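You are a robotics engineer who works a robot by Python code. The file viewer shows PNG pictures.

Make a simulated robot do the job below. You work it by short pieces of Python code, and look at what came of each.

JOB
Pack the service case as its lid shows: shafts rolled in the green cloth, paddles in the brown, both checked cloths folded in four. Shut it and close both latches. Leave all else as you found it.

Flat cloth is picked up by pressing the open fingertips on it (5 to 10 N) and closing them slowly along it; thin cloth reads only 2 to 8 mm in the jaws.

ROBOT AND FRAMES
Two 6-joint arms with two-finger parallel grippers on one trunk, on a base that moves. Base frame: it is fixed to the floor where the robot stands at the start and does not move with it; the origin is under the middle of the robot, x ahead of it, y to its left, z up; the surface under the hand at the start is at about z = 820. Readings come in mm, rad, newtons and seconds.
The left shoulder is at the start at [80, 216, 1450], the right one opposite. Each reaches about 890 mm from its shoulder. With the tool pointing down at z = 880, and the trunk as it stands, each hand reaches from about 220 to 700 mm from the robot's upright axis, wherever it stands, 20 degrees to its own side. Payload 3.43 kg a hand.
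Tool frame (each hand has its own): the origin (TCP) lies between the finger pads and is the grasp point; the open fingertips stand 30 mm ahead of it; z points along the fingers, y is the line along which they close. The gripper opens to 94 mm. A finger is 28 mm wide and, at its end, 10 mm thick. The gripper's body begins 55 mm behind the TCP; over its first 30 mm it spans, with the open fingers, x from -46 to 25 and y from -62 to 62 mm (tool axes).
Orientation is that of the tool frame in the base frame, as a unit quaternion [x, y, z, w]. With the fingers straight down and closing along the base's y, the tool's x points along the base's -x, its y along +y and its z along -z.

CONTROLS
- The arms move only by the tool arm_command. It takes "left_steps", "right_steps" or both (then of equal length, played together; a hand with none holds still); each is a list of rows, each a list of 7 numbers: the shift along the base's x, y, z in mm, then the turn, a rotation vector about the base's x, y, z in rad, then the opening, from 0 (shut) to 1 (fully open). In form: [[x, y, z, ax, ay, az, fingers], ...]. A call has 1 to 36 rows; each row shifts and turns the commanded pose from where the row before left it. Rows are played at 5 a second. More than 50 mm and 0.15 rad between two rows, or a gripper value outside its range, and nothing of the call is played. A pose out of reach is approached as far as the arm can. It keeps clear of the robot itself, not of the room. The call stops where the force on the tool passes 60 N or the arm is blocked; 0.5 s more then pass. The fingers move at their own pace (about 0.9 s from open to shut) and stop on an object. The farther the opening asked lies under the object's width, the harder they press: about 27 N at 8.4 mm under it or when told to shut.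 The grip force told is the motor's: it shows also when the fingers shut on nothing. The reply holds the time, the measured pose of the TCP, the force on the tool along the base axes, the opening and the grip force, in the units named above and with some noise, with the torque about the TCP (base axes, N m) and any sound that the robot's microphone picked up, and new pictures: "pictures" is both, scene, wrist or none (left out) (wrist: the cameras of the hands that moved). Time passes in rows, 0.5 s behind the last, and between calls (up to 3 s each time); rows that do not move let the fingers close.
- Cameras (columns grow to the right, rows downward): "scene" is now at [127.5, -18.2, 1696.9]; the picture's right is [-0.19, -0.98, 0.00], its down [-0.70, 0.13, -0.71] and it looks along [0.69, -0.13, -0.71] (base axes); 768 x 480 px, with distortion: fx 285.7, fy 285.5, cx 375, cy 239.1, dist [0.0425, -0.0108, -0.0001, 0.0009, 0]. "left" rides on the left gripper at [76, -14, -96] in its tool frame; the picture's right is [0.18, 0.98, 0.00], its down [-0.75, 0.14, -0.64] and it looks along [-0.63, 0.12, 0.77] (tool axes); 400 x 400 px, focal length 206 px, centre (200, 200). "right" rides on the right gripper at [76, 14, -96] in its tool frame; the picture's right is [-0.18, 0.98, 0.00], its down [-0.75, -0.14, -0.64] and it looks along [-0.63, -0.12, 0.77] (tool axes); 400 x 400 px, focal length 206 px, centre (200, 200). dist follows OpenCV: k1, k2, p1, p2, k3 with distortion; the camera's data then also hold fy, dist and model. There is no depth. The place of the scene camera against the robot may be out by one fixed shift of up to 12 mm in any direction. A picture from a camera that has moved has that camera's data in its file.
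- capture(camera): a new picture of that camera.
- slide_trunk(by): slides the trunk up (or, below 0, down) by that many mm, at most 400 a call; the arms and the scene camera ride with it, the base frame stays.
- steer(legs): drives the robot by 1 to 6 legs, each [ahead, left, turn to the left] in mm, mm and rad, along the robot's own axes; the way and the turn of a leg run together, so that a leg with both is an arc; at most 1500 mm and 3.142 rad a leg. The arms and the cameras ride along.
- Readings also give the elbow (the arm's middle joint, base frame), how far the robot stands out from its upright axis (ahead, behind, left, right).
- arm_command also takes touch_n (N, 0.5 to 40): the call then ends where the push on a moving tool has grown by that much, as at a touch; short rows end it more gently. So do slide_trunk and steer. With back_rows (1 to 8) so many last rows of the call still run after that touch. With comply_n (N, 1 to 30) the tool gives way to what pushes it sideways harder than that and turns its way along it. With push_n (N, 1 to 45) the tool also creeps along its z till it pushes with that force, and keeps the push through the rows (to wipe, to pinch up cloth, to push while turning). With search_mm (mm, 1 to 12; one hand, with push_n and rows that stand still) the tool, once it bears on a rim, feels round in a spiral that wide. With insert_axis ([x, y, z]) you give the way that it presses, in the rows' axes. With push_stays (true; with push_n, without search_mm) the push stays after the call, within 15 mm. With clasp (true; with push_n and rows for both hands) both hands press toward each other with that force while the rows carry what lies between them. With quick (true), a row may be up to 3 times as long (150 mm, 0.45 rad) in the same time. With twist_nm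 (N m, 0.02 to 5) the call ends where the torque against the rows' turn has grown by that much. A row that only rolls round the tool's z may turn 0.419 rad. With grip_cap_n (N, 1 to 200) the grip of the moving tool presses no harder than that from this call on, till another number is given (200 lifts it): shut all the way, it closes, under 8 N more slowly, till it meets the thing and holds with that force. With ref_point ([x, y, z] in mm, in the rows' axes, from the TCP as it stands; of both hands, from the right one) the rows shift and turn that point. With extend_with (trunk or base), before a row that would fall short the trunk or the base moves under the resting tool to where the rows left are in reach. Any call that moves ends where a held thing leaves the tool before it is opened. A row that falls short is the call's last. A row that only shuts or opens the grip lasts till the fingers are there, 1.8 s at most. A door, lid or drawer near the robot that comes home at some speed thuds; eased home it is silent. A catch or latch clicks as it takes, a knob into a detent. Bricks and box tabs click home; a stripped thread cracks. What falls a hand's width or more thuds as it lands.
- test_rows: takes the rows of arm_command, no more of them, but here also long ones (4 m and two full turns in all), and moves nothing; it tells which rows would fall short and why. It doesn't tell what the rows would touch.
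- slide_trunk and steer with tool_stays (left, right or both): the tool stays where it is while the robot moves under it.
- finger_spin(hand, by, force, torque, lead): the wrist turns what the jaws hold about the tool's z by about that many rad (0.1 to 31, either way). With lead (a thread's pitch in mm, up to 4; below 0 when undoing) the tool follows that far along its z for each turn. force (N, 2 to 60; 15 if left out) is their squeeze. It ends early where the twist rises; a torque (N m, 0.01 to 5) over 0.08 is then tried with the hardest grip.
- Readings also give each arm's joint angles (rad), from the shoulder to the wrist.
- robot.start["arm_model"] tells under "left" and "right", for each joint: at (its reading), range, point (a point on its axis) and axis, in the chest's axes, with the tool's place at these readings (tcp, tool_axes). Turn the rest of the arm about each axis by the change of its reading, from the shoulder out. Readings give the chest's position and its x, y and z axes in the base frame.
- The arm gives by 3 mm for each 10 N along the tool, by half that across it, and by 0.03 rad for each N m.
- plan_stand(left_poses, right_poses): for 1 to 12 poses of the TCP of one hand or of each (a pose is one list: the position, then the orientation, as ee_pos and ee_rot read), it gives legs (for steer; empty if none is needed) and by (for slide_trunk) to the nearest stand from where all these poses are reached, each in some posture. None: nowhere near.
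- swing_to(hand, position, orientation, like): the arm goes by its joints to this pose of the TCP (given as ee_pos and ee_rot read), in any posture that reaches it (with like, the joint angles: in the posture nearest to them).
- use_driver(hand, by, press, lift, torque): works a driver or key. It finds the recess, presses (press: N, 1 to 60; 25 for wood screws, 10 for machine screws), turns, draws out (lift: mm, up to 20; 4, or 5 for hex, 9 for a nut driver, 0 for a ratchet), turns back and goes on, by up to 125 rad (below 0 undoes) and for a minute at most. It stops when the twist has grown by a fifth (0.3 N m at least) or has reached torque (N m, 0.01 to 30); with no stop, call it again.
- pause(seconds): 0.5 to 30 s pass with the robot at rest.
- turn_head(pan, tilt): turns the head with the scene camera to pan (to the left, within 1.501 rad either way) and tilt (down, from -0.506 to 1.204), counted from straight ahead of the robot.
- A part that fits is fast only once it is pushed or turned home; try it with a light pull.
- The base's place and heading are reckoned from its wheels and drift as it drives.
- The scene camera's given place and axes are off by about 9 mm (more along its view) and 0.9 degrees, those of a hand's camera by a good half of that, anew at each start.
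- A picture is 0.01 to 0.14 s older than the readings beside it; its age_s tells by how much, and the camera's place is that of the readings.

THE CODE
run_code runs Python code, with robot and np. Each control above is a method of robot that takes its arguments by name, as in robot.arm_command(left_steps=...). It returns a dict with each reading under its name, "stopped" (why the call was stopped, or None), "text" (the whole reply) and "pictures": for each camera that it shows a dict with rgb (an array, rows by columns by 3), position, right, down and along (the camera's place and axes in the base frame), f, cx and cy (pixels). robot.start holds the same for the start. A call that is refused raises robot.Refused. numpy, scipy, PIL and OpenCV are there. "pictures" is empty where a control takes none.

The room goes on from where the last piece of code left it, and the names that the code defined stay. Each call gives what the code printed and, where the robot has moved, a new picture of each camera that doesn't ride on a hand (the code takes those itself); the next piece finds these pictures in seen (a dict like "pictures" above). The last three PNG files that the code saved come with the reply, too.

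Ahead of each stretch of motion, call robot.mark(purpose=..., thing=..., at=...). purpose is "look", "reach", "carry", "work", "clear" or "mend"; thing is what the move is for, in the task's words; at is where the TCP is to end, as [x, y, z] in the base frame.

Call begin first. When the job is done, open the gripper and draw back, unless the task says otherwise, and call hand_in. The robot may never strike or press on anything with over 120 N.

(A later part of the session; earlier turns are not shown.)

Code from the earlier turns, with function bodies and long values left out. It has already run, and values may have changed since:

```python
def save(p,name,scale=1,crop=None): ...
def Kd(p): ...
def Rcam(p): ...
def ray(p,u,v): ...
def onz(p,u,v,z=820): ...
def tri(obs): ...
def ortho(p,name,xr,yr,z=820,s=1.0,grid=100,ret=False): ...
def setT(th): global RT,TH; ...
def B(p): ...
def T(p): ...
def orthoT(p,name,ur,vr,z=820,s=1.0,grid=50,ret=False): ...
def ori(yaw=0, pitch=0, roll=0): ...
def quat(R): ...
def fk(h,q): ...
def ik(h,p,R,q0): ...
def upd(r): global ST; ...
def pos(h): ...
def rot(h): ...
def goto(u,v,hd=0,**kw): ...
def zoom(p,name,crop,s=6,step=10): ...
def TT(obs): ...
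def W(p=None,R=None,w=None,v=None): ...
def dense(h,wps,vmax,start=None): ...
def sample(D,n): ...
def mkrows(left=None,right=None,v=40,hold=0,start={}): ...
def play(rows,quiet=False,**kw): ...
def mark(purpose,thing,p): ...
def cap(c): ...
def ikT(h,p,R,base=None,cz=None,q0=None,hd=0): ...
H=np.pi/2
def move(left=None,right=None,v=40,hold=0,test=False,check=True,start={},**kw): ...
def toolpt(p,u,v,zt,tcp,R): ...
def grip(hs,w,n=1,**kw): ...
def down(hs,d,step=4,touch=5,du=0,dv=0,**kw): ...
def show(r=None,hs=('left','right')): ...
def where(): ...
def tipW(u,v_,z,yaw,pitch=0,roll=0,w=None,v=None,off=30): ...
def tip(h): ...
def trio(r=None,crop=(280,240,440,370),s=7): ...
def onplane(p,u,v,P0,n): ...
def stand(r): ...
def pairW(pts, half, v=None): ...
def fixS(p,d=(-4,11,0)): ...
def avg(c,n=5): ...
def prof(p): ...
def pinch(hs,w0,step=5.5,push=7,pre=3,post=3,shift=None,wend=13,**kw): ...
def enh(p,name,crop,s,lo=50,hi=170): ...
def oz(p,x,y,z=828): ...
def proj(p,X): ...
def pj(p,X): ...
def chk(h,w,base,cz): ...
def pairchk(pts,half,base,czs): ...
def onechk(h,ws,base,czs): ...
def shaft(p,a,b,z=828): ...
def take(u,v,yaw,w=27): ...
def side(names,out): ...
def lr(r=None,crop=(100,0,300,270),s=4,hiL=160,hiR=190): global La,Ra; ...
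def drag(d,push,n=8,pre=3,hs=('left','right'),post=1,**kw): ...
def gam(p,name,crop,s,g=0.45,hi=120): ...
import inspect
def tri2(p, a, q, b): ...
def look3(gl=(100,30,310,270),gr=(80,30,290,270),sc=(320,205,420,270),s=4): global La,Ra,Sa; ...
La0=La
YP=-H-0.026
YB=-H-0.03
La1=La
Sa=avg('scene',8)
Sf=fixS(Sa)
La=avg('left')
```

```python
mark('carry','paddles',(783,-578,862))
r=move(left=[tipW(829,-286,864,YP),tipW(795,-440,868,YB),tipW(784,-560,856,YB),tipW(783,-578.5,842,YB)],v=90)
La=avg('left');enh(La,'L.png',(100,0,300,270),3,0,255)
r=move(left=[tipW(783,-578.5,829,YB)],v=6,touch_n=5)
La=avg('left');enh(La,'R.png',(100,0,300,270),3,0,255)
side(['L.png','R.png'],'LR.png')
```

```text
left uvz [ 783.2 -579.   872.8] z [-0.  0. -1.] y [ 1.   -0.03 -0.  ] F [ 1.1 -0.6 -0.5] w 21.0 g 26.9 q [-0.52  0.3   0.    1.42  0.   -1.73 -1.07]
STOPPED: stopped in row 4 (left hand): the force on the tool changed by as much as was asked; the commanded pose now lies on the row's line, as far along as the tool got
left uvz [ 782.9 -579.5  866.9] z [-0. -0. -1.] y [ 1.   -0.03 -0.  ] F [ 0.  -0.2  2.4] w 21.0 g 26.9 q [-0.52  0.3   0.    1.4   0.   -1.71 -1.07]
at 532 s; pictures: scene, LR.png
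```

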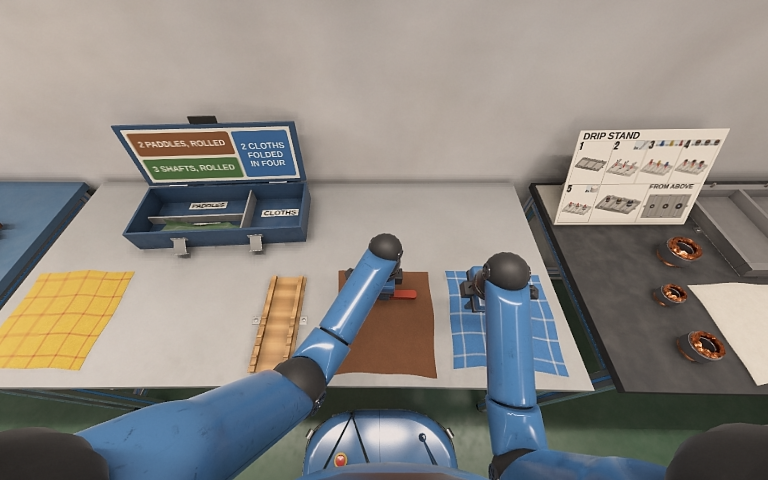

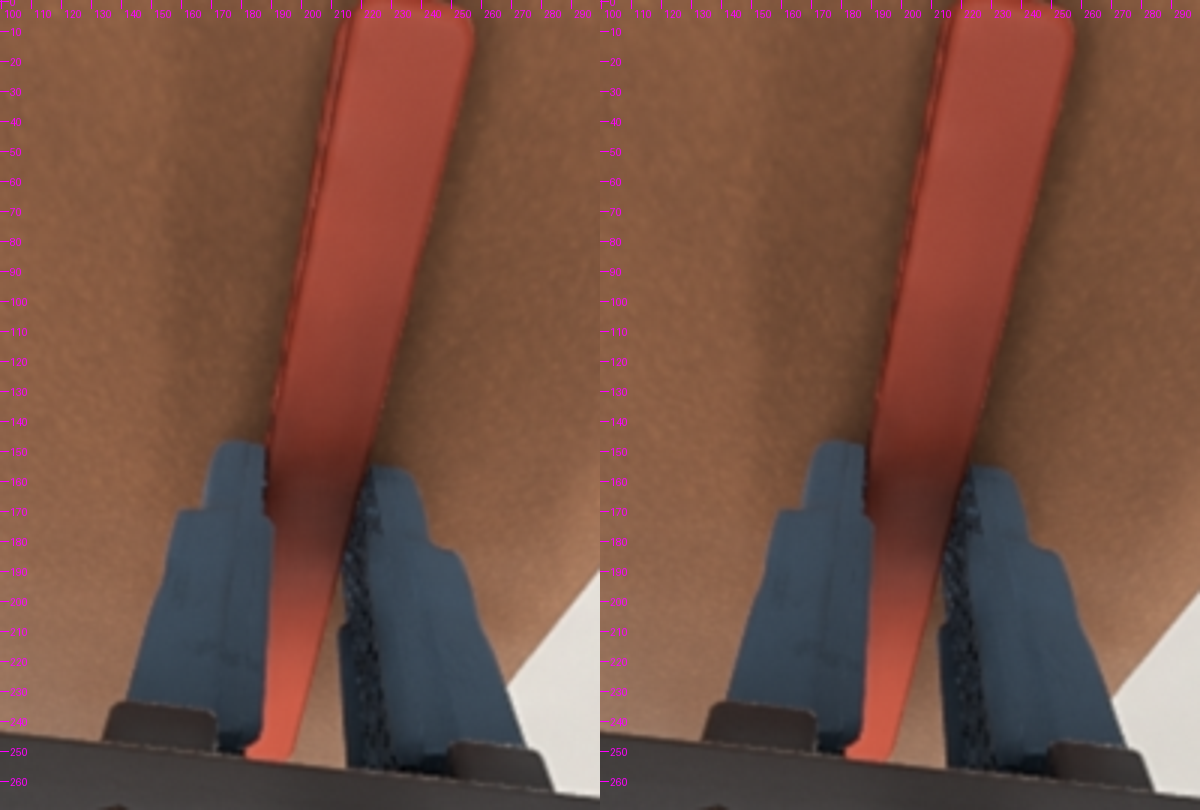

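```python
import dis,io
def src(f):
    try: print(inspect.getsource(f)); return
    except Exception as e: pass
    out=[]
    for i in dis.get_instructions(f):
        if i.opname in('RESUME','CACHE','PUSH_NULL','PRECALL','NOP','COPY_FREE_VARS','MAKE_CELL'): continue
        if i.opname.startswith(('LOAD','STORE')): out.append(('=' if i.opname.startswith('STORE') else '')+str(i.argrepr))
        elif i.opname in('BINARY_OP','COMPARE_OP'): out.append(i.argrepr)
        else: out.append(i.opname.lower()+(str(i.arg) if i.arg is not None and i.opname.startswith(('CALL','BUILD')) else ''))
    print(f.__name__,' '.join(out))
src(pinch);src(grip);src(down);src(drag);src(pairW)
```

```text
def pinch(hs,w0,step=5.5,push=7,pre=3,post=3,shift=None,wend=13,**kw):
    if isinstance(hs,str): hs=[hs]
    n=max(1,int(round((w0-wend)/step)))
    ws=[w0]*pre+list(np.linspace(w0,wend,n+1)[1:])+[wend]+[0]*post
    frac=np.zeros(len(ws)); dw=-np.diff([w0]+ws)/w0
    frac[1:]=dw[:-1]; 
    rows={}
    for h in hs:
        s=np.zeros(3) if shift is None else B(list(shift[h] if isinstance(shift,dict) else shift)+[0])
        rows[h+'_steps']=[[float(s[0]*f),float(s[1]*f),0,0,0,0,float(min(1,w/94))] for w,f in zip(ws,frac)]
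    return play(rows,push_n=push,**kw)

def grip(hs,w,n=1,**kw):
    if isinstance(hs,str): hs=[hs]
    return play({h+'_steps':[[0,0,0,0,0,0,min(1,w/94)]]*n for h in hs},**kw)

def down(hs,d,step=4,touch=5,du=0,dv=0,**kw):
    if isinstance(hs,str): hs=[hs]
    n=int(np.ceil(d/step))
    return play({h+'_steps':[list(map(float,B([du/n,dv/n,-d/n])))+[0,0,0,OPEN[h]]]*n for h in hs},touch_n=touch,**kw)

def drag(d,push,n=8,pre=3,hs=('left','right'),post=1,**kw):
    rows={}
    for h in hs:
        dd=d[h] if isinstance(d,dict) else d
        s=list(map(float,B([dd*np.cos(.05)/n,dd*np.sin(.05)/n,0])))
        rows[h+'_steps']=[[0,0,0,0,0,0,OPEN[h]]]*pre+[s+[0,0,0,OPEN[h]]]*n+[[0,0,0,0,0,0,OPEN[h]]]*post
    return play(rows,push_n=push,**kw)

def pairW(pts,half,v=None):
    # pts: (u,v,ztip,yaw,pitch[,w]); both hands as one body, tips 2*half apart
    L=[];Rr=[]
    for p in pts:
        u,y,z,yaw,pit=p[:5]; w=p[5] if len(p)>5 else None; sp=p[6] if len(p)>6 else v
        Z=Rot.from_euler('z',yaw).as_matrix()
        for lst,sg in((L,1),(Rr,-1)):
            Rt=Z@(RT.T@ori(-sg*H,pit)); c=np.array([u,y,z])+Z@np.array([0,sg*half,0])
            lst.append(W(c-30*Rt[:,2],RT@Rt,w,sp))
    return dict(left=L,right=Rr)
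at 532 s; pictures: none, as the robot has not moved
```

```python
for f in (move,play,tipW,goto,onechk): src(f)
r=grip(('left',),30,1)
mark('reach','brown cloth',(866,-485,853))
pw=pairW([(866,-580,850,-0.035,0,28)],95)
r=move(left=[tipW(783.5,-577,866,YB,w=30),tipW(825,-530,872,YB,w=28),pw['left'][0]],
       right=[tipW(770,-760,895,H,0.12,w=28),tipW(825,-705,872,H-0.03,0.03,w=28),pw['right'][0]],v=70)
La=avg('left');Ra=avg('right');Sa=avg('scene')
orthoT(La,'L.png',(740,920),(-600,-400),z=822.5,s=4,grid=20)
orthoT(Ra,'R.png',(740,920),(-760,-560),z=822.5,s=4,grid=20)
side(['L.png','R.png'],'LR.png')
```

```text
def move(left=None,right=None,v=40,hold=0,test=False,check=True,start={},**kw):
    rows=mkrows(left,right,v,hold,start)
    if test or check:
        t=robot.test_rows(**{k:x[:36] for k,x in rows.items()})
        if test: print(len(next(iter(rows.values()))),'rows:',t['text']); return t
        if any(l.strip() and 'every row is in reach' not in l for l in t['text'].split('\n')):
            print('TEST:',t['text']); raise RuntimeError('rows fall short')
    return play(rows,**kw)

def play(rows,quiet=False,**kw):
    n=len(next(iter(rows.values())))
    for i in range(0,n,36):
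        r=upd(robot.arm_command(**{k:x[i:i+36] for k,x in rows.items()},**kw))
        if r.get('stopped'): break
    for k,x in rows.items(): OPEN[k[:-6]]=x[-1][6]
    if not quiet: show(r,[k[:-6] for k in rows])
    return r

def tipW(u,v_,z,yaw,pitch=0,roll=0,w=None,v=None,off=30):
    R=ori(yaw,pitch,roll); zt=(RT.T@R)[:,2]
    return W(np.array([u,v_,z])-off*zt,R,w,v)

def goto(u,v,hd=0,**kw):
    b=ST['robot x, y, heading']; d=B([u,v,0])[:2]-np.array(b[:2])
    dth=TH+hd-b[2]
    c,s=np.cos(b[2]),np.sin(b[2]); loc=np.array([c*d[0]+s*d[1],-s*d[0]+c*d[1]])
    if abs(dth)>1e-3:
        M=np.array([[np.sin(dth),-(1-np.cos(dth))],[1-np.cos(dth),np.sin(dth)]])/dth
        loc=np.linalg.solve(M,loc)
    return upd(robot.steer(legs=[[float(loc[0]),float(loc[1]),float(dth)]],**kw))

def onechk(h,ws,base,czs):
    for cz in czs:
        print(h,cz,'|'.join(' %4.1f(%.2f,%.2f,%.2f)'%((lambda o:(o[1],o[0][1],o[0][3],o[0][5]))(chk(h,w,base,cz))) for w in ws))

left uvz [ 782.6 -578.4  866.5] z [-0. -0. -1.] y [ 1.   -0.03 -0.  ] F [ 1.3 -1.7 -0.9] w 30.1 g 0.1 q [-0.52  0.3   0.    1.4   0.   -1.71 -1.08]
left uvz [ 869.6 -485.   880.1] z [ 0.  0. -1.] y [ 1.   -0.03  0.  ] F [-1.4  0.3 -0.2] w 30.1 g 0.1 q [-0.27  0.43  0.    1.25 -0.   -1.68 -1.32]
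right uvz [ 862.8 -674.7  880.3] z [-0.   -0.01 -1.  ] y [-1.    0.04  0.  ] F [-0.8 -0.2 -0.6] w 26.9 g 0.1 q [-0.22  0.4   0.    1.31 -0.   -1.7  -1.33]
at 535 s; pictures: scene, LR.png
```

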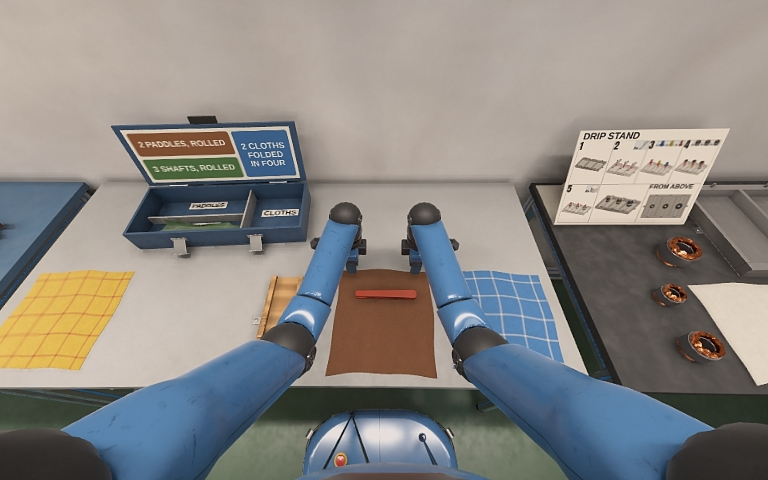

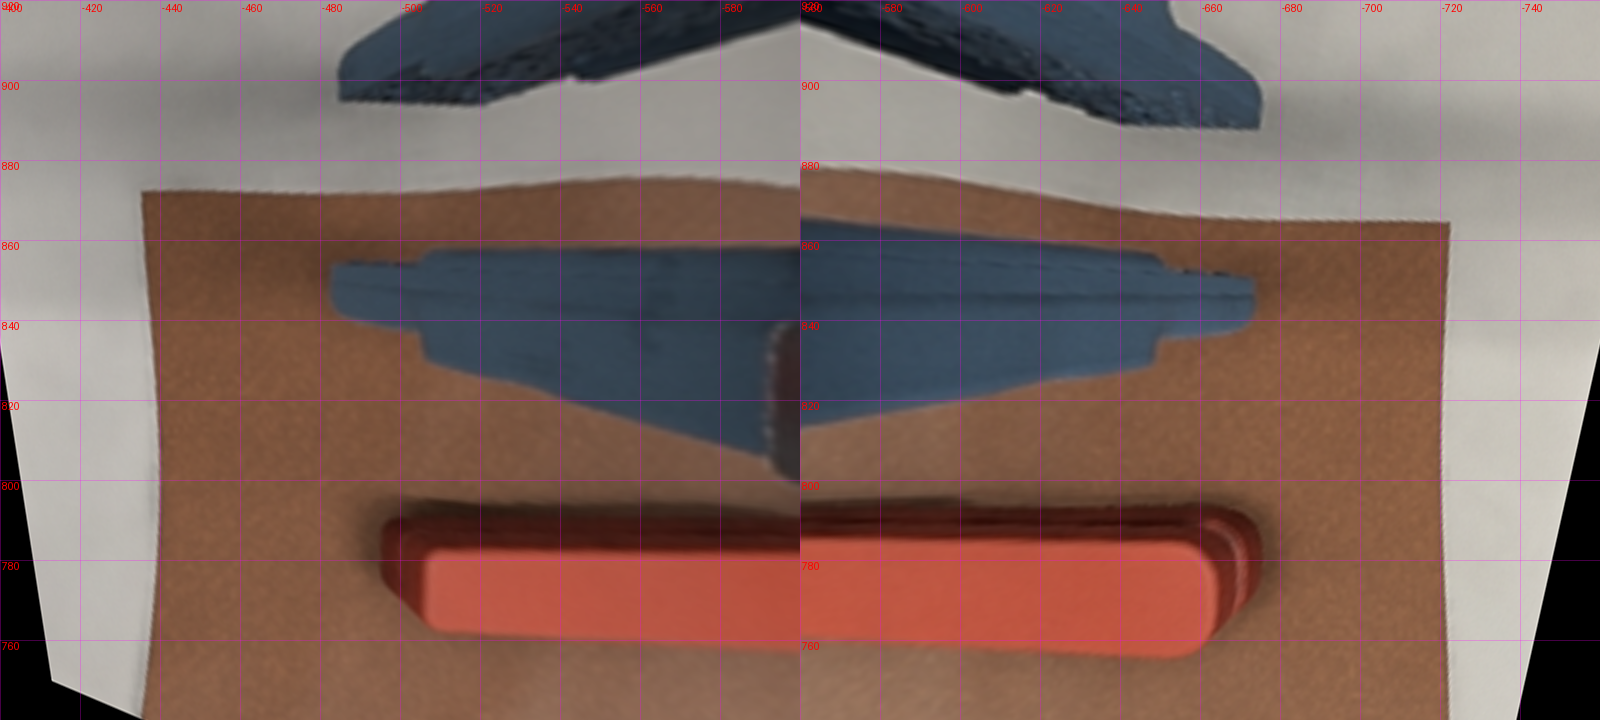

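```python
YBL,YBR=-H-0.035,H-0.035
r=move(left=[tipW(866,-485,826,YBL,w=30)],right=[tipW(856.5,-675,826,YBR,w=27)],v=25)
mark('work','brown cloth',(760,-485,876))
r=pinch(('left','right'),28.5,push=6.5,shift=(-14,0),wend=14,post=0)
r=grip(('left','right'),0,1)
print(np.round(tip('left'),1),np.round(tip('right'),1))
tl,tr=tip('left'),tip('right')
r=move(left=[tipW(tl[0]-2,-485,838,YBL),tipW(tl[0]-10,-485,853,YBL)],right=[tipW(tr[0]-2,-675,837,YBR),tipW(tr[0]-10,-675,850,YBR)],v=25)
def lr2(gl=(60,20,320,270),gr=(80,20,340,270),s=3,hi=255):
    global La,Ra
    La=avg('left');Ra=avg('right')
    gam(La,'L.png',gl,s,0.8,hi);gam(Ra,'R.png',gr,s,0.8,hi);side(['L.png','R.png'],'LR.png')
lr2()
```

```text
left uvz [ 865.5 -484.8  855.8] z [ 0. -0. -1.] y [ 1.   -0.03  0.  ] F [-0.  -1.  -0.4] w 30.1 g 0.1 q [-0.27  0.42  0.    1.19  0.   -1.61 -1.32]
right uvz [ 856.4 -675.1  856.1] z [ 0.    0.01 -1.  ] y [-1.    0.04 -0.  ] F [ 1.5 -1.2 -0.6] w 26.9 g 0.1 q [-0.22  0.38  0.    1.26  0.   -1.64 -1.33]
left uvz [ 859.4 -484.9  851.2] z [ 0.01 -0.   -1.  ] y [ 1.   -0.03  0.01] F [ 1.  -0.9  4.7] w 13.3 g 0.1 q [-0.28  0.41  0.    1.2   0.   -1.6  -1.32]
right uvz [ 850.6 -674.8  851.2] z [ 0.  0. -1.] y [-1.    0.04 -0.  ] F [2.4 1.1 6.7] w 13.6 g 0.2 q [-0.22  0.36  0.    1.27  0.   -1.62 -1.32]
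left uvz [ 858.1 -485.2  851.2] z [ 0. -0. -1.] y [ 1.   -0.03  0.  ] F [-0.3 -0.4  2.9] w 1.8 g 26.8 q [-0.28  0.41  0.    1.19  0.   -1.6  -1.32]
right uvz [ 848.8 -674.6  851.2] z [ 0.01  0.   -1.  ] y [-1.    0.04 -0.01] F [-0.6  0.1  8. ] w 1.8 g 26.6 q [-0.22  0.36  0.    1.27  0.   -1.62 -1.32]
[ 858.2 -485.3  821.2] [ 849.  -674.5  821.2]
left uvz [ 848.9 -484.6  880.3] z [-0. -0. -1.] y [ 1.   -0.03 -0.  ] F [ 0.5 -1.2  1. ] w 1.8 g 27.5 q [-0.28  0.37  0.    1.35  0.   -1.72 -1.31]
right uvz [ 839.3 -675.4  875.7] z [-0.01  0.   -1.  ] y [-1.    0.04  0.01] F [-0.5  0.3 -1.3] w 1.8 g 27.3 q [-0.22  0.33  0.    1.4   0.   -1.73 -1.32]
at 540 s; pictures: scene, LR.png
```

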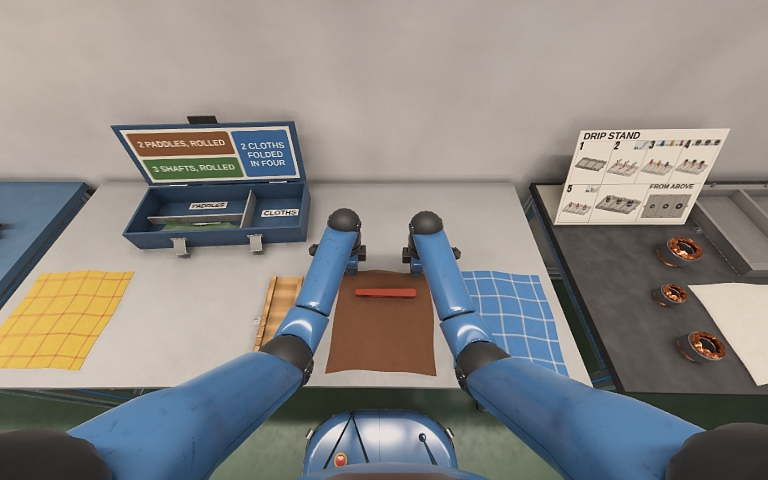

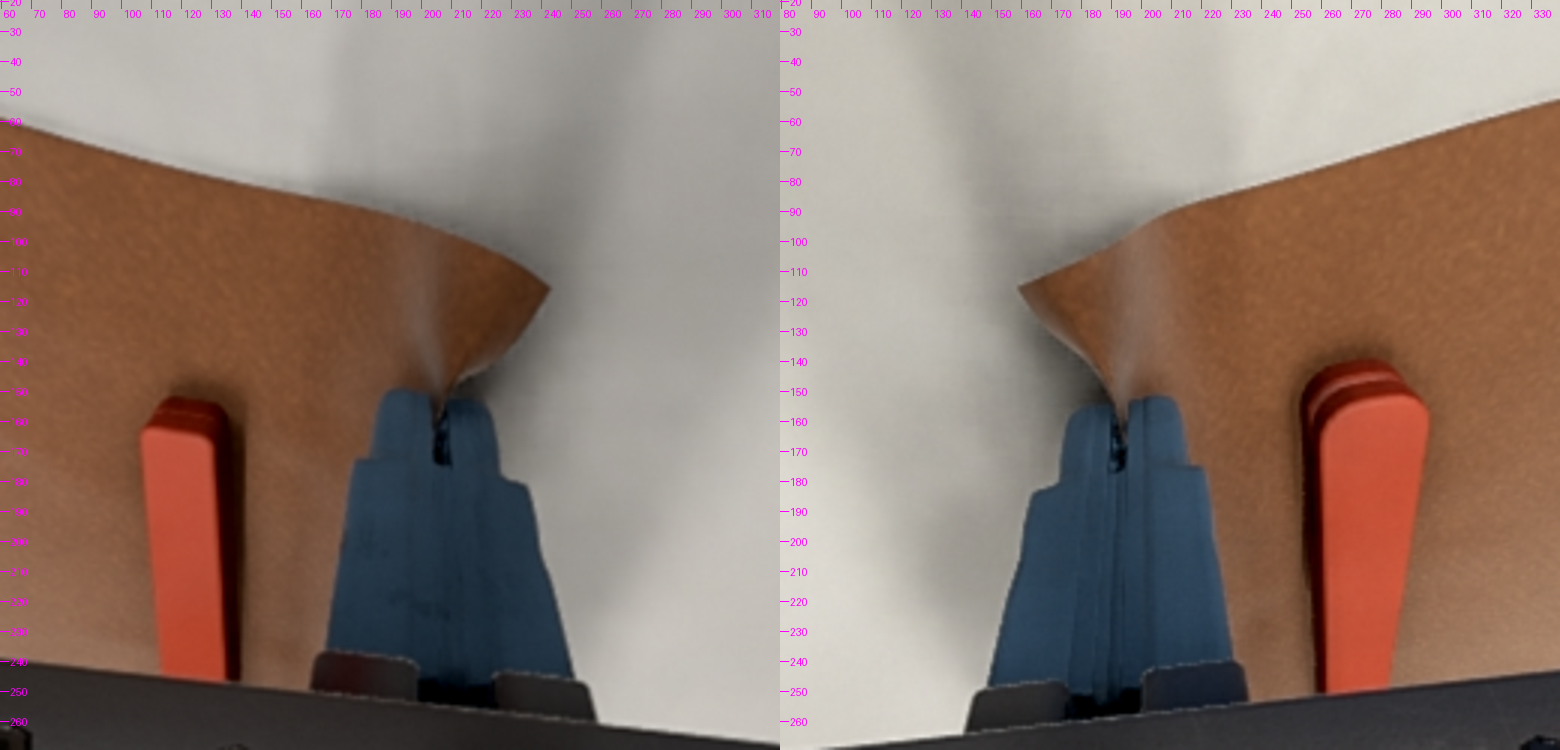

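```python
for p,pts in ((La,[(135,158,823),(139,240,823),(131,165,847),(107,164,847),(135,244,842),(113,243,842),(243,116,825),(200,94,823)]),(Ra,[(254,150,823),(258,248,823),(260,160,839),(296,158,839),(262,248,843),(283,247,843),(159,115,825),(205,92,823)])):
    print([np.round(oz(p,*q),1).tolist() for q in pts])
```

```text
[[796.4, -498.3, 823.0], [795.8, -606.3, 823.0], [799.7, -490.2, 847.0], [782.7, -492.0, 847.0], [796.6, -588.9, 842.0], [774.1, -590.8, 842.0], [875.0, -451.0, 825.0], [842.5, -442.0, 823.0]]
[[797.9, -669.5, 823.0], [799.9, -540.7, 823.0], [796.8, -669.3, 839.0], [771.3, -665.2, 839.0], [799.2, -568.1, 843.0], [778.1, -565.0, 843.0], [861.2, -711.9, 825.0], [827.2, -718.6, 823.0]]
at 540 s; pictures: none, as the robot has not moved
```

```python
r=move(left=[tipW(830,-485,870,YBL),tipW(797,-485,881,YBL,0.03),tipW(775,-485,874,YBL,0.08),tipW(764,-485,857,YBL,0.12),tipW(763,-485,844,YBL,0.12)],
       right=[tipW(825,-675,863.5,YBR),tipW(796.5,-675,872.5,YBR,0.03),tipW(775,-675,865,YBR,0.08),tipW(763,-675,850,YBR,0.12),tipW(761,-675,841,YBR,0.12)],v=22)
lr2(gl=(100,20,360,270),gr=(40,20,300,270))
Sa=avg('scene');enh(Sa,'S.png',(320,255,450,340),8,0,220)
```

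```text
left uvz [ 759.5 -485.1  873.1] z [ 0.12  0.   -0.99] y [ 0.99 -0.04  0.12] F [-0.3 -0.9 -0.6] w 1.8 g 27.6 q [-0.37  0.07  0.    1.73 -0.05 -1.69 -1.23]
right uvz [ 757.9 -674.8  870.7] z [ 0.12 -0.   -0.99] y [-0.99  0.04 -0.12] F [ 1.4  0.1 -0.4] w 1.8 g 27.7 q [-0.29  0.04  0.    1.76 -0.04 -1.68 -1.26]
at 542 s; pictures: scene, LR.png, S.png
```

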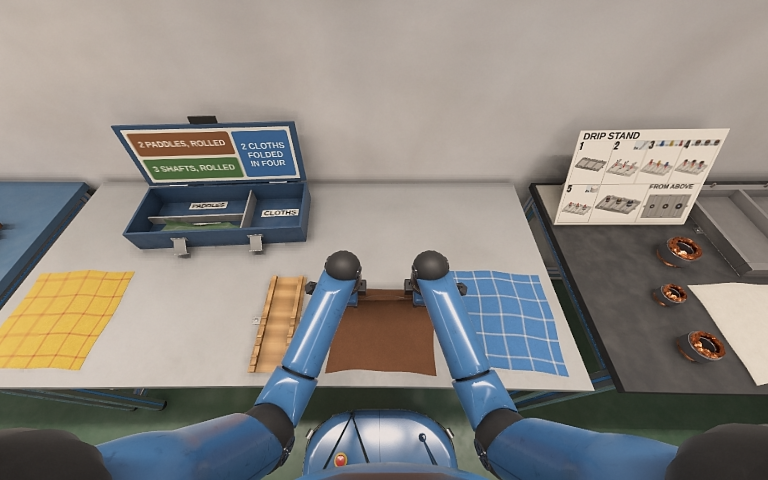

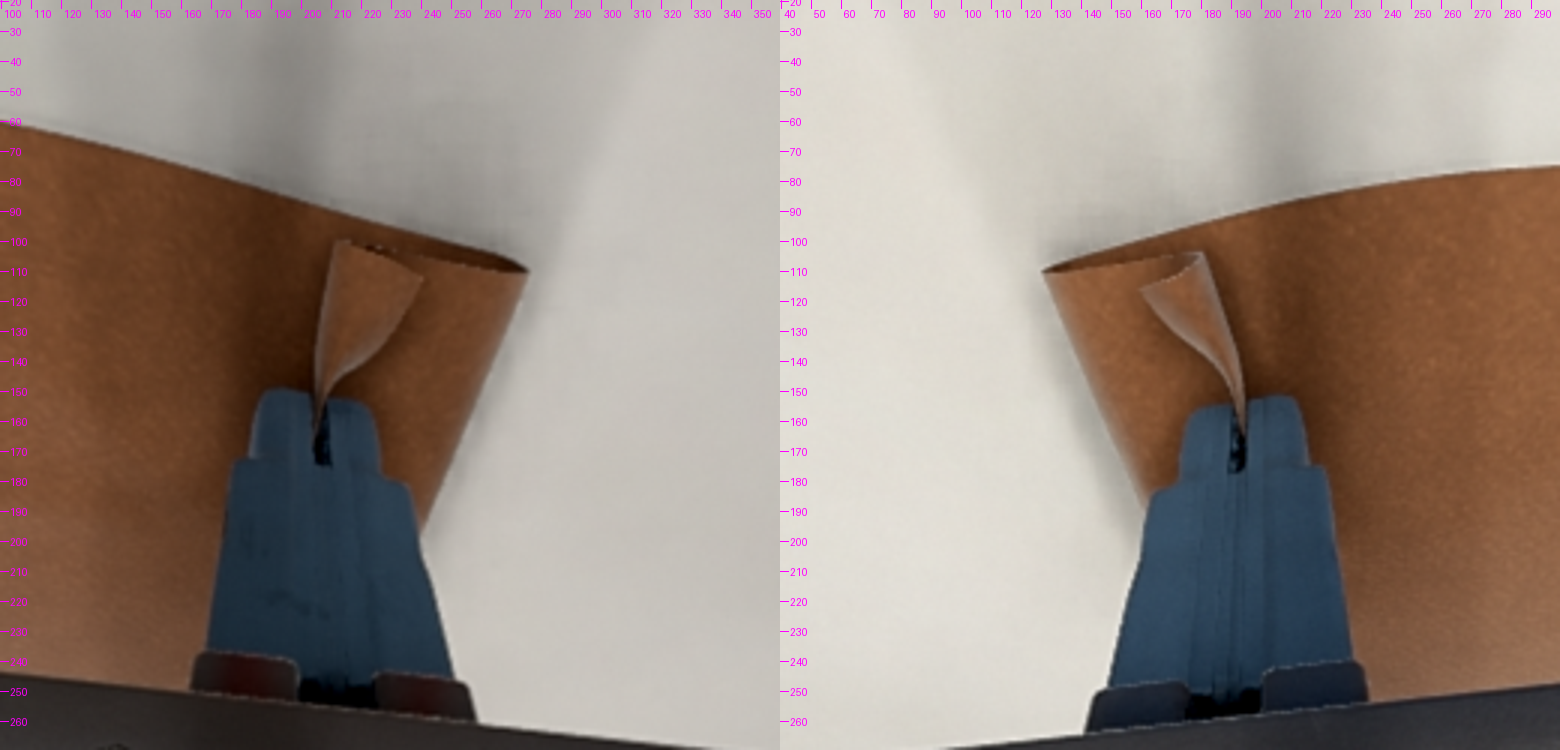

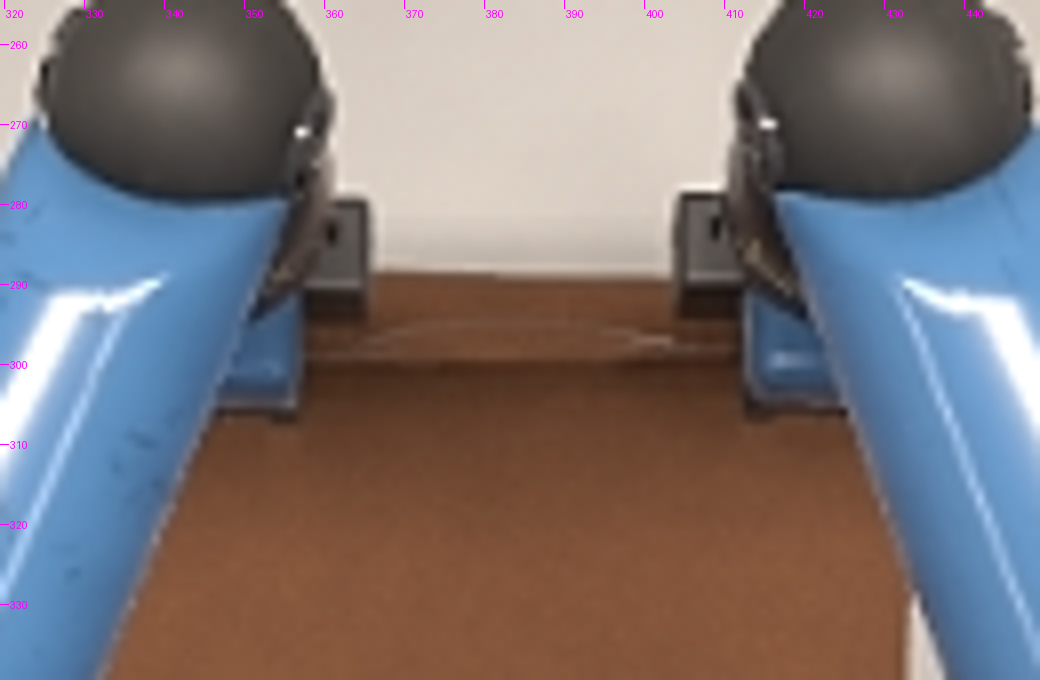

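```python
r=move(left=[tipW(757,-485,841,YBL,0.12,w=14),tipW(750,-485,841,YBL,0.12,w=22)],
       right=[tipW(755,-675,838,YBR,0.12,w=14),tipW(748,-675,838,YBR,0.12,w=22)],v=5)
mark('reach','brown cloth',(584,-475,853))
r=move(left=[tipW(746,-485,868,YBL,0.1,w=24),tipW(720,-483,875,YBL,0.1,w=26)],
       right=[tipW(744,-675,866,YBR,0.1,w=24),tipW(715,-673,875,YBR,0.1,w=26)],v=40)
lr2(gl=(130,20,390,270),gr=(10,20,270,270))
Sa=avg('scene');enh(Sa,'S.png',(320,270,450,390),8,0,220)
```

```text
left uvz [ 746.4 -485.1  871.3] z [ 0.12  0.   -0.99] y [ 0.99 -0.04  0.12] F [ 0.6 -2.1 -2.9] w 22.0 g 0.1 q [-0.39  0.04  0.    1.76 -0.05 -1.69 -1.22]
right uvz [ 744.3 -675.2  868.6] z [ 0.12  0.   -0.99] y [-0.99  0.04 -0.12] F [ 1.4  0.3 -1. ] w 22.4 g 0.2 q [-0.3  -0.    0.    1.8  -0.03 -1.68 -1.25]
left uvz [ 716.4 -483.2  905.3] z [ 0.1  0.  -1. ] y [ 0.99 -0.04  0.1 ] F [ 1.  -0.7  0.9] w 25.9 g 0.1 q [-0.41 -0.02  0.    1.93 -0.04 -1.82 -1.2 ]
right uvz [ 711.9 -673.4  904.9] z [ 0.1  0.  -1. ] y [-0.99  0.03 -0.1 ] F [ 1.1  0.7 -1.9] w 26.2 g 0.0 q [-0.32 -0.05  0.    1.97 -0.03 -1.82 -1.23]
at 544 s; pictures: scene, LR.png, S.png
```

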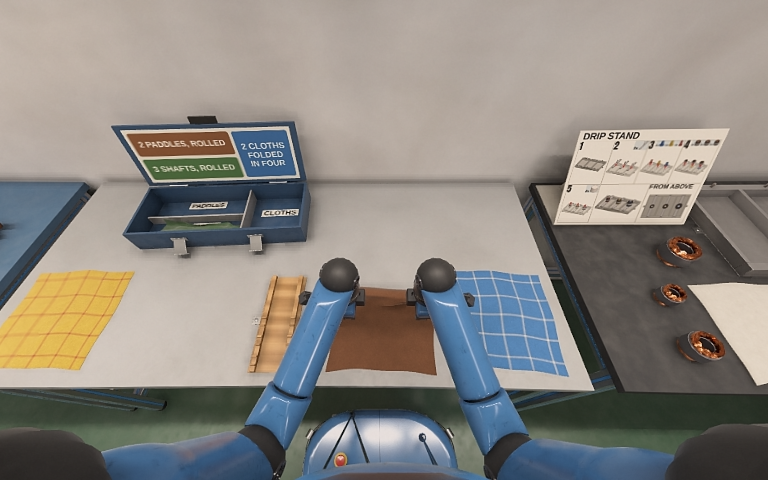

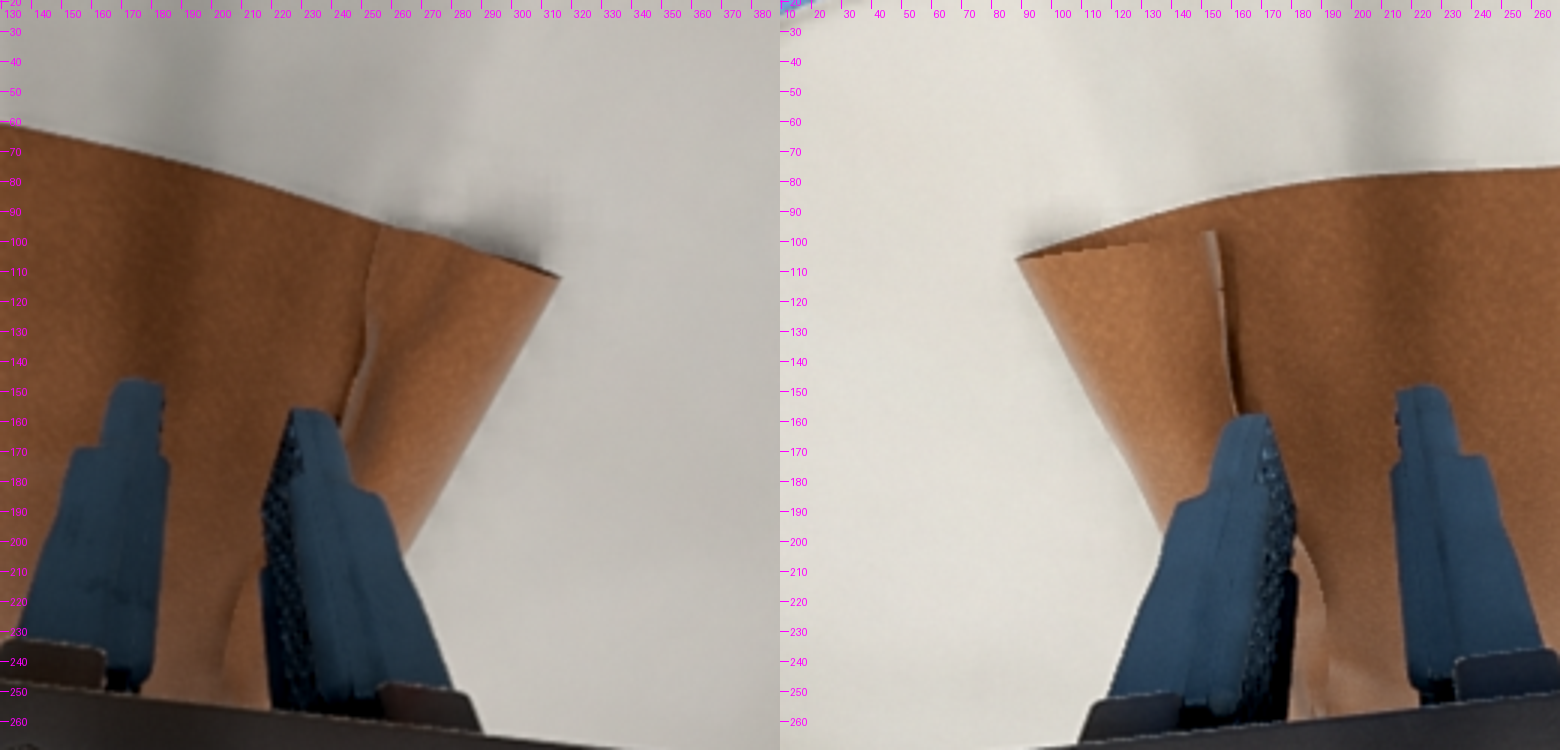

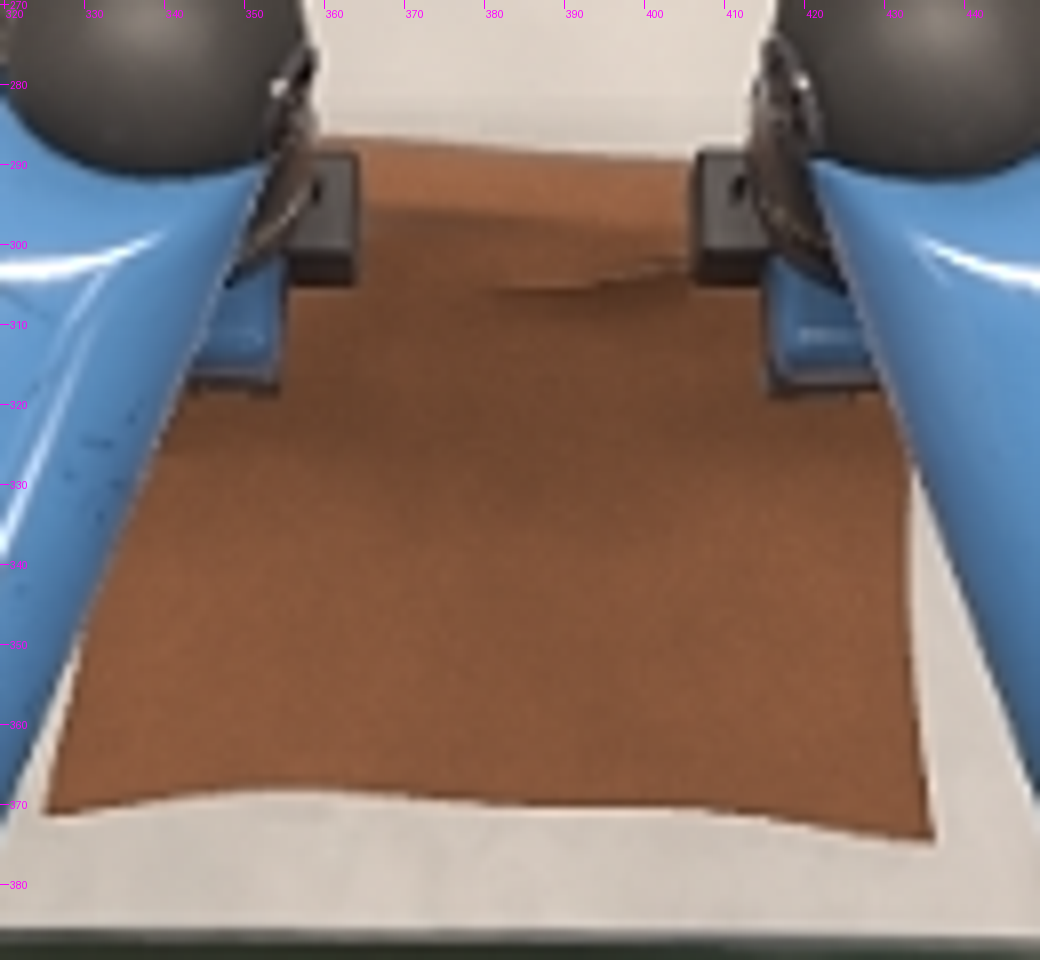

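```python
Sf=fixS(Sa)
print('near edge',[np.round(oz(Sf,x,y,822.5)[:2],1).tolist() for x,y in [(325.3,371.3),(338,369.3),(345,368.5),(360,368.3),(380,369.9),(400,370.3),(412,371),(420,372.4),(436,374.6)]])
print('L',[np.round(oz(La,*q),1).tolist() for q in [(256,95,826),(251,135,826),(244,160,828),(205,235,826),(317,112,832),(290,160,838),(265,203,838)]])
print('R',[np.round(oz(Ra,*q),1).tolist() for q in [(154,96,828),(159,150,830),(191,220,828),(89,106,832),(118,160,834),(137,198,836)]])
```

```text
near edge [[574.0, -421.7], [578.4, -454.4], [580.1, -472.6], [580.1, -511.8], [575.8, -564.2], [574.4, -616.3], [572.6, -647.4], [569.2, -667.9], [563.9, -708.6]]
L [[763.5, -440.0, 826.0], [769.8, -472.7, 826.0], [769.9, -497.2, 828.0], [750.5, -611.9, 826.0], [817.8, -444.9, 832.0], [810.1, -487.8, 838.0], [805.0, -542.0, 838.0]]
R [[747.7, -716.4, 828.0], [759.1, -672.1, 830.0], [752.9, -574.5, 828.0], [802.3, -720.4, 832.0], [800.9, -670.6, 834.0], [801.0, -623.8, 836.0]]
at 544 s; pictures: none, as the robot has not moved
```

```python
r=move(left=[tipW(640,-480,862,YBL,0.05,w=28),tipW(592,-478,845,YBL,0,w=28)],
       right=[tipW(632,-670,862,YBR,0.05,w=28),tipW(581,-668,845,YBR,0,w=28)],v=70)
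La=avg('left');Ra=avg('right')
orthoT(La,'L.png',(520,680),(-590,-390),z=822.5,s=4,grid=20)
orthoT(Ra,'R.png',(520,680),(-750,-550),z=822.5,s=4,grid=20)
side(['L.png','R.png'],'LR.png')
```

```text
left uvz [ 591.4 -477.9  874.5] z [ 0.01 -0.   -1.  ] y [ 1.   -0.04  0.01] F [-0.4  0.  -1.5] w 29.0 g 0.0 q [-0.56 -0.3   0.    2.1  -0.   -1.79 -1.04]
right uvz [ 579.9 -668.2  874.8] z [ 0. -0. -1.] y [-1.    0.04 -0.  ] F [ 0.7 -0.8 -0.6] w 26.2 g 0.1 q [-0.51 -0.35  0.    2.14 -0.01 -1.79 -1.04]
at 546 s; pictures: scene, LR.png
```

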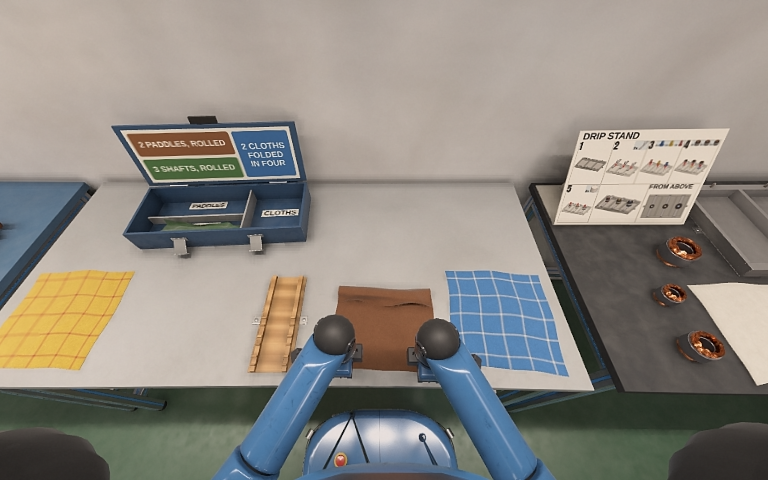

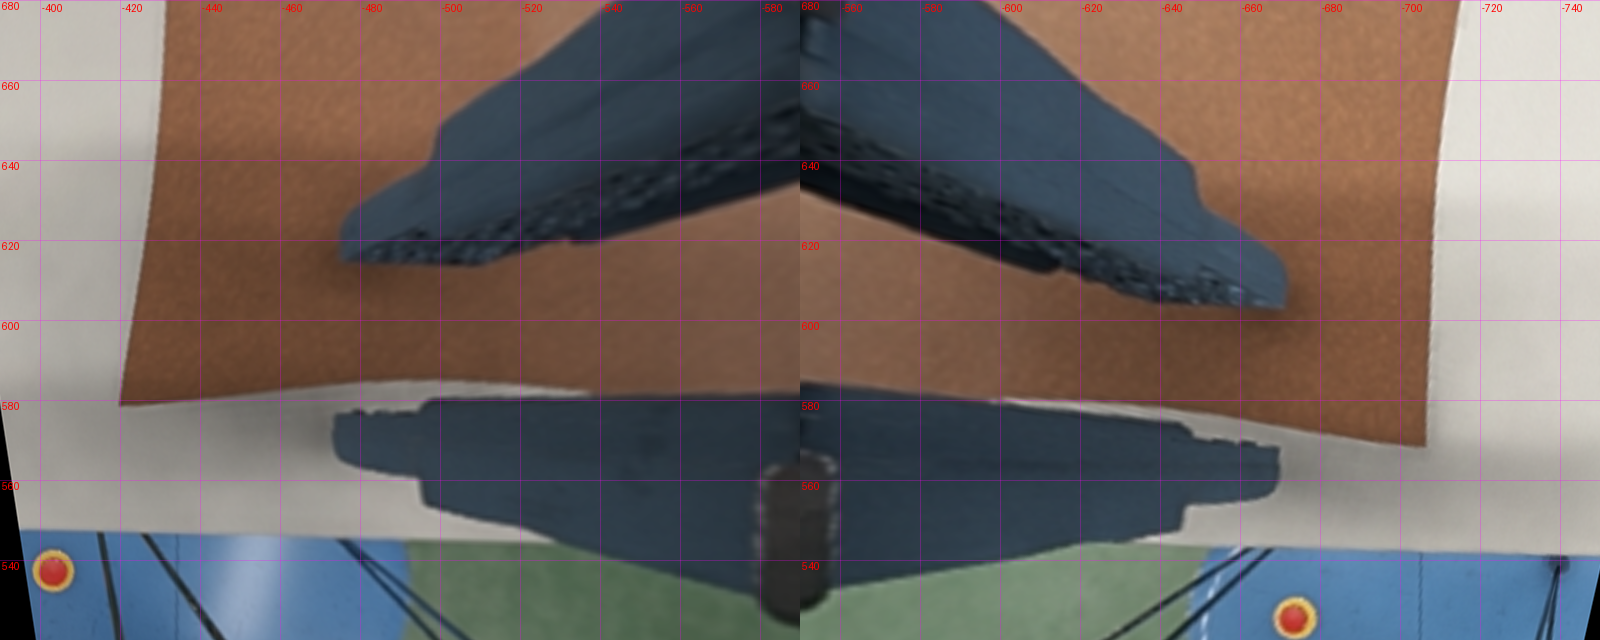

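```python
r=move(left=[tipW(590.5,-478,826,YBL,w=29)],right=[tipW(579.5,-668,826,YBR,w=26.5)],v=25)
mark('work','brown cloth',(915,-485,860))
r=pinch(('left','right'),27.5,push=6.5,shift=(18,0),wend=14,post=0)
r=grip(('left','right'),0,1)
tl,tr=tip('left'),tip('right');print(np.round(tl,1),np.round(tr,1))
r=move(left=[tipW(tl[0]+4,-478,840,YBL),tipW(tl[0]+28,-479,868,YBL,0.08)],right=[tipW(tr[0]+4,-668,840,YBR),tipW(tr[0]+28,-669,868,YBR,0.08)],v=30)
lr2(gl=(100,20,400,270),gr=(0,20,300,270))
```

```text
left uvz [ 591.4 -478.   856.1] z [-0. -0. -1.] y [ 1.   -0.04 -0.  ] F [-0.9 -0.7  0.8] w 29.0 g 0.1 q [-0.56 -0.3   0.    2.04  0.   -1.74 -1.04]
right uvz [ 580.7 -667.7  855.7] z [ 0.  0. -1.] y [-1.    0.04 -0.  ] F [ 1.  -1.2 -1.5] w 26.2 g 0.2 q [-0.5  -0.36  0.    2.08  0.   -1.72 -1.04]
left uvz [ 599.2 -478.6  851.4] z [-0. -0. -1.] y [ 1.   -0.04 -0.  ] F [-1.3  0.5  3. ] w 14.0 g 0.1 q [-0.54 -0.28  0.    2.01  0.   -1.73 -1.05]
right uvz [ 588.2 -666.8  851. ] z [ 0.  0. -1.] y [-1.    0.04 -0.  ] F [-1.7  1.2  8.6] w 12.9 g 0.0 q [-0.49 -0.34  0.    2.05  0.   -1.71 -1.05]
left uvz [ 600.3 -478.6  851.5] z [-0.   -0.01 -1.  ] y [ 1.   -0.04 -0.  ] F [-0.4 -1.7  4.6] w 1.8 g 27.1 q [-0.54 -0.28  0.    2.01  0.01 -1.73 -1.06]
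right uvz [ 589.2 -667.2  851. ] z [ 0.  0. -1.] y [-1.    0.04 -0.  ] F [0.1 1.1 7.1] w 3.5 g 3.6 q [-0.48 -0.34  0.    2.05  0.   -1.71 -1.06]
[ 600.2 -478.8  821.5] [ 589.4 -667.1  821. ]
left uvz [ 625.7 -478.4  896.3] z [ 0.07  0.   -1.  ] y [ 1.   -0.03  0.07] F [-0.8 -1.9 -1.2] w 1.8 g 27.1 q [-0.52 -0.24  0.    2.12 -0.04 -1.82 -1.08]
right uvz [ 614.7 -669.4  895.1] z [ 0.07 -0.   -1.  ] y [-1.    0.04 -0.07] F [ 0.4  1.4 -1.6] w 1.8 g 27.2 q [-0.46 -0.3   0.    2.16 -0.04 -1.8  -1.09]
at 555 s; pictures: scene, LR.png
```

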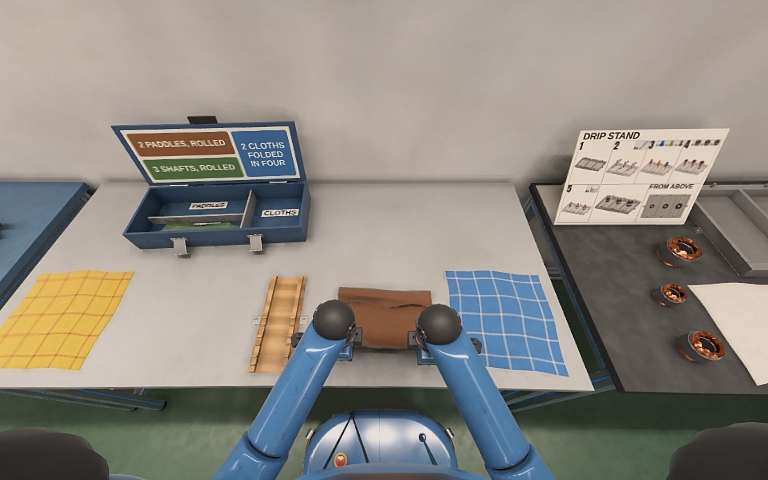

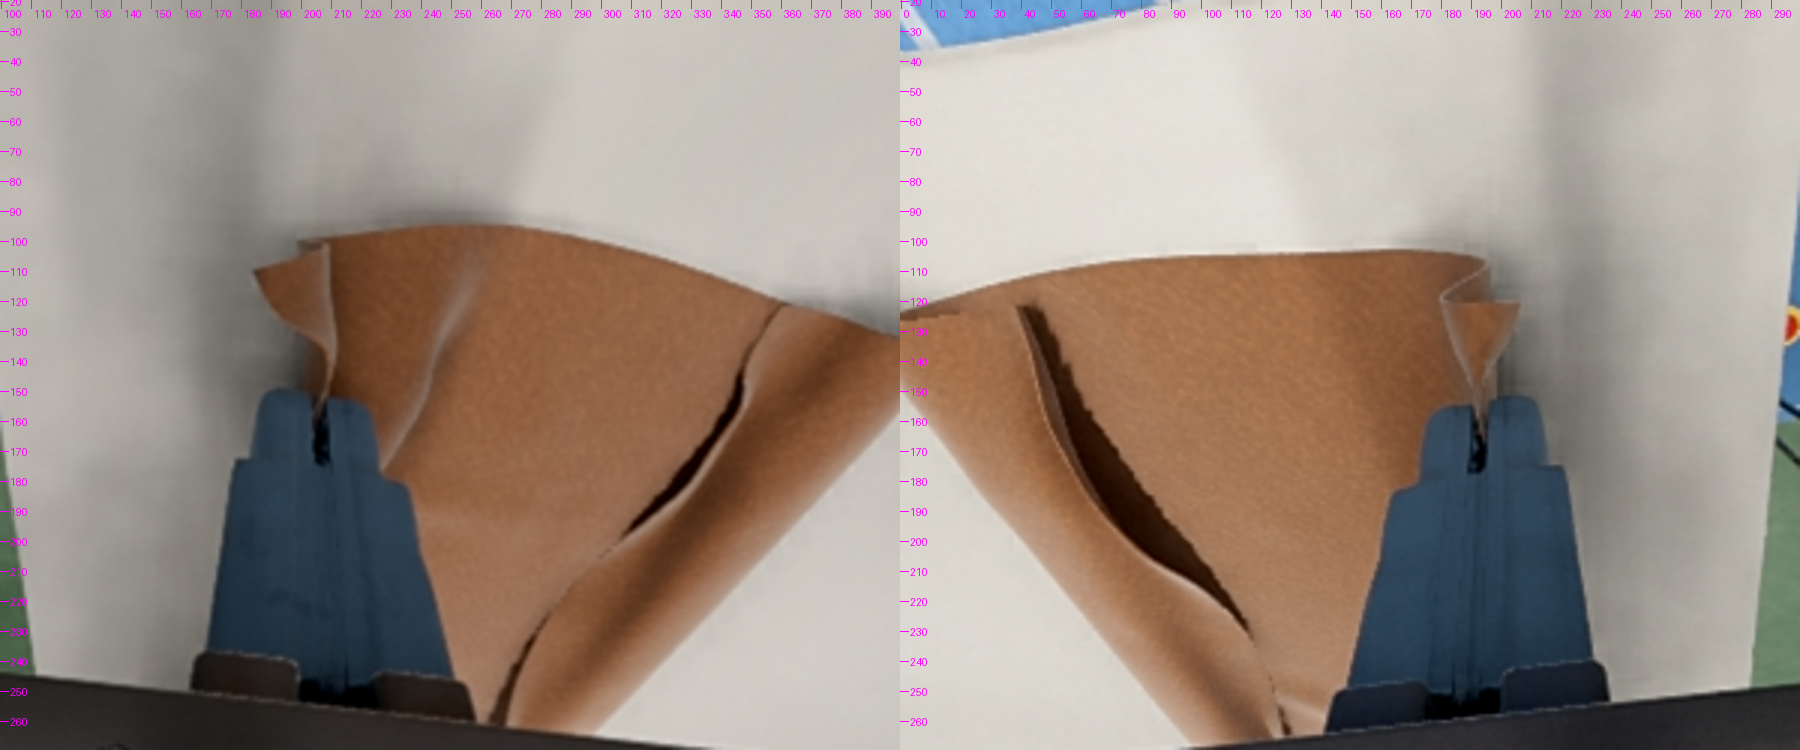

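```python
r=move(left=[tipW(700,-481,945,YBL,0.25),tipW(770,-483,988,YBL,0.33),tipW(822,-484,988,YBL,0.28),tipW(868,-484,960,YBL,0.2),tipW(900,-484,922,YBL,0.1)],
       right=[tipW(690,-671,945,YBR,0.25),tipW(762,-673,990,YBR,0.33),tipW(816,-674,988,YBR,0.28),tipW(866,-674,959,YBR,0.2),tipW(899,-674,921,YBR,0.1)],v=45)
lr2(gl=(0,20,300,270),gr=(100,20,400,270))
```

```text
left uvz [ 895.9 -483.7  951.9] z [ 0.11  0.01 -0.99] y [ 0.99 -0.04  0.11] F [-0.4 -0.5  0.4] w 1.8 g 27.0 q [-0.27  0.47  0.    1.41 -0.04 -1.78 -1.34]
right uvz [ 895.8 -674.3  951.3] z [ 0.1  0.  -1. ] y [-0.99  0.03 -0.1 ] F [ 1.1 -0.1 -0.7] w 1.8 g 27.3 q [-0.21  0.46  0.    1.43 -0.02 -1.79 -1.34]
at 558 s; pictures: scene, LR.png
```

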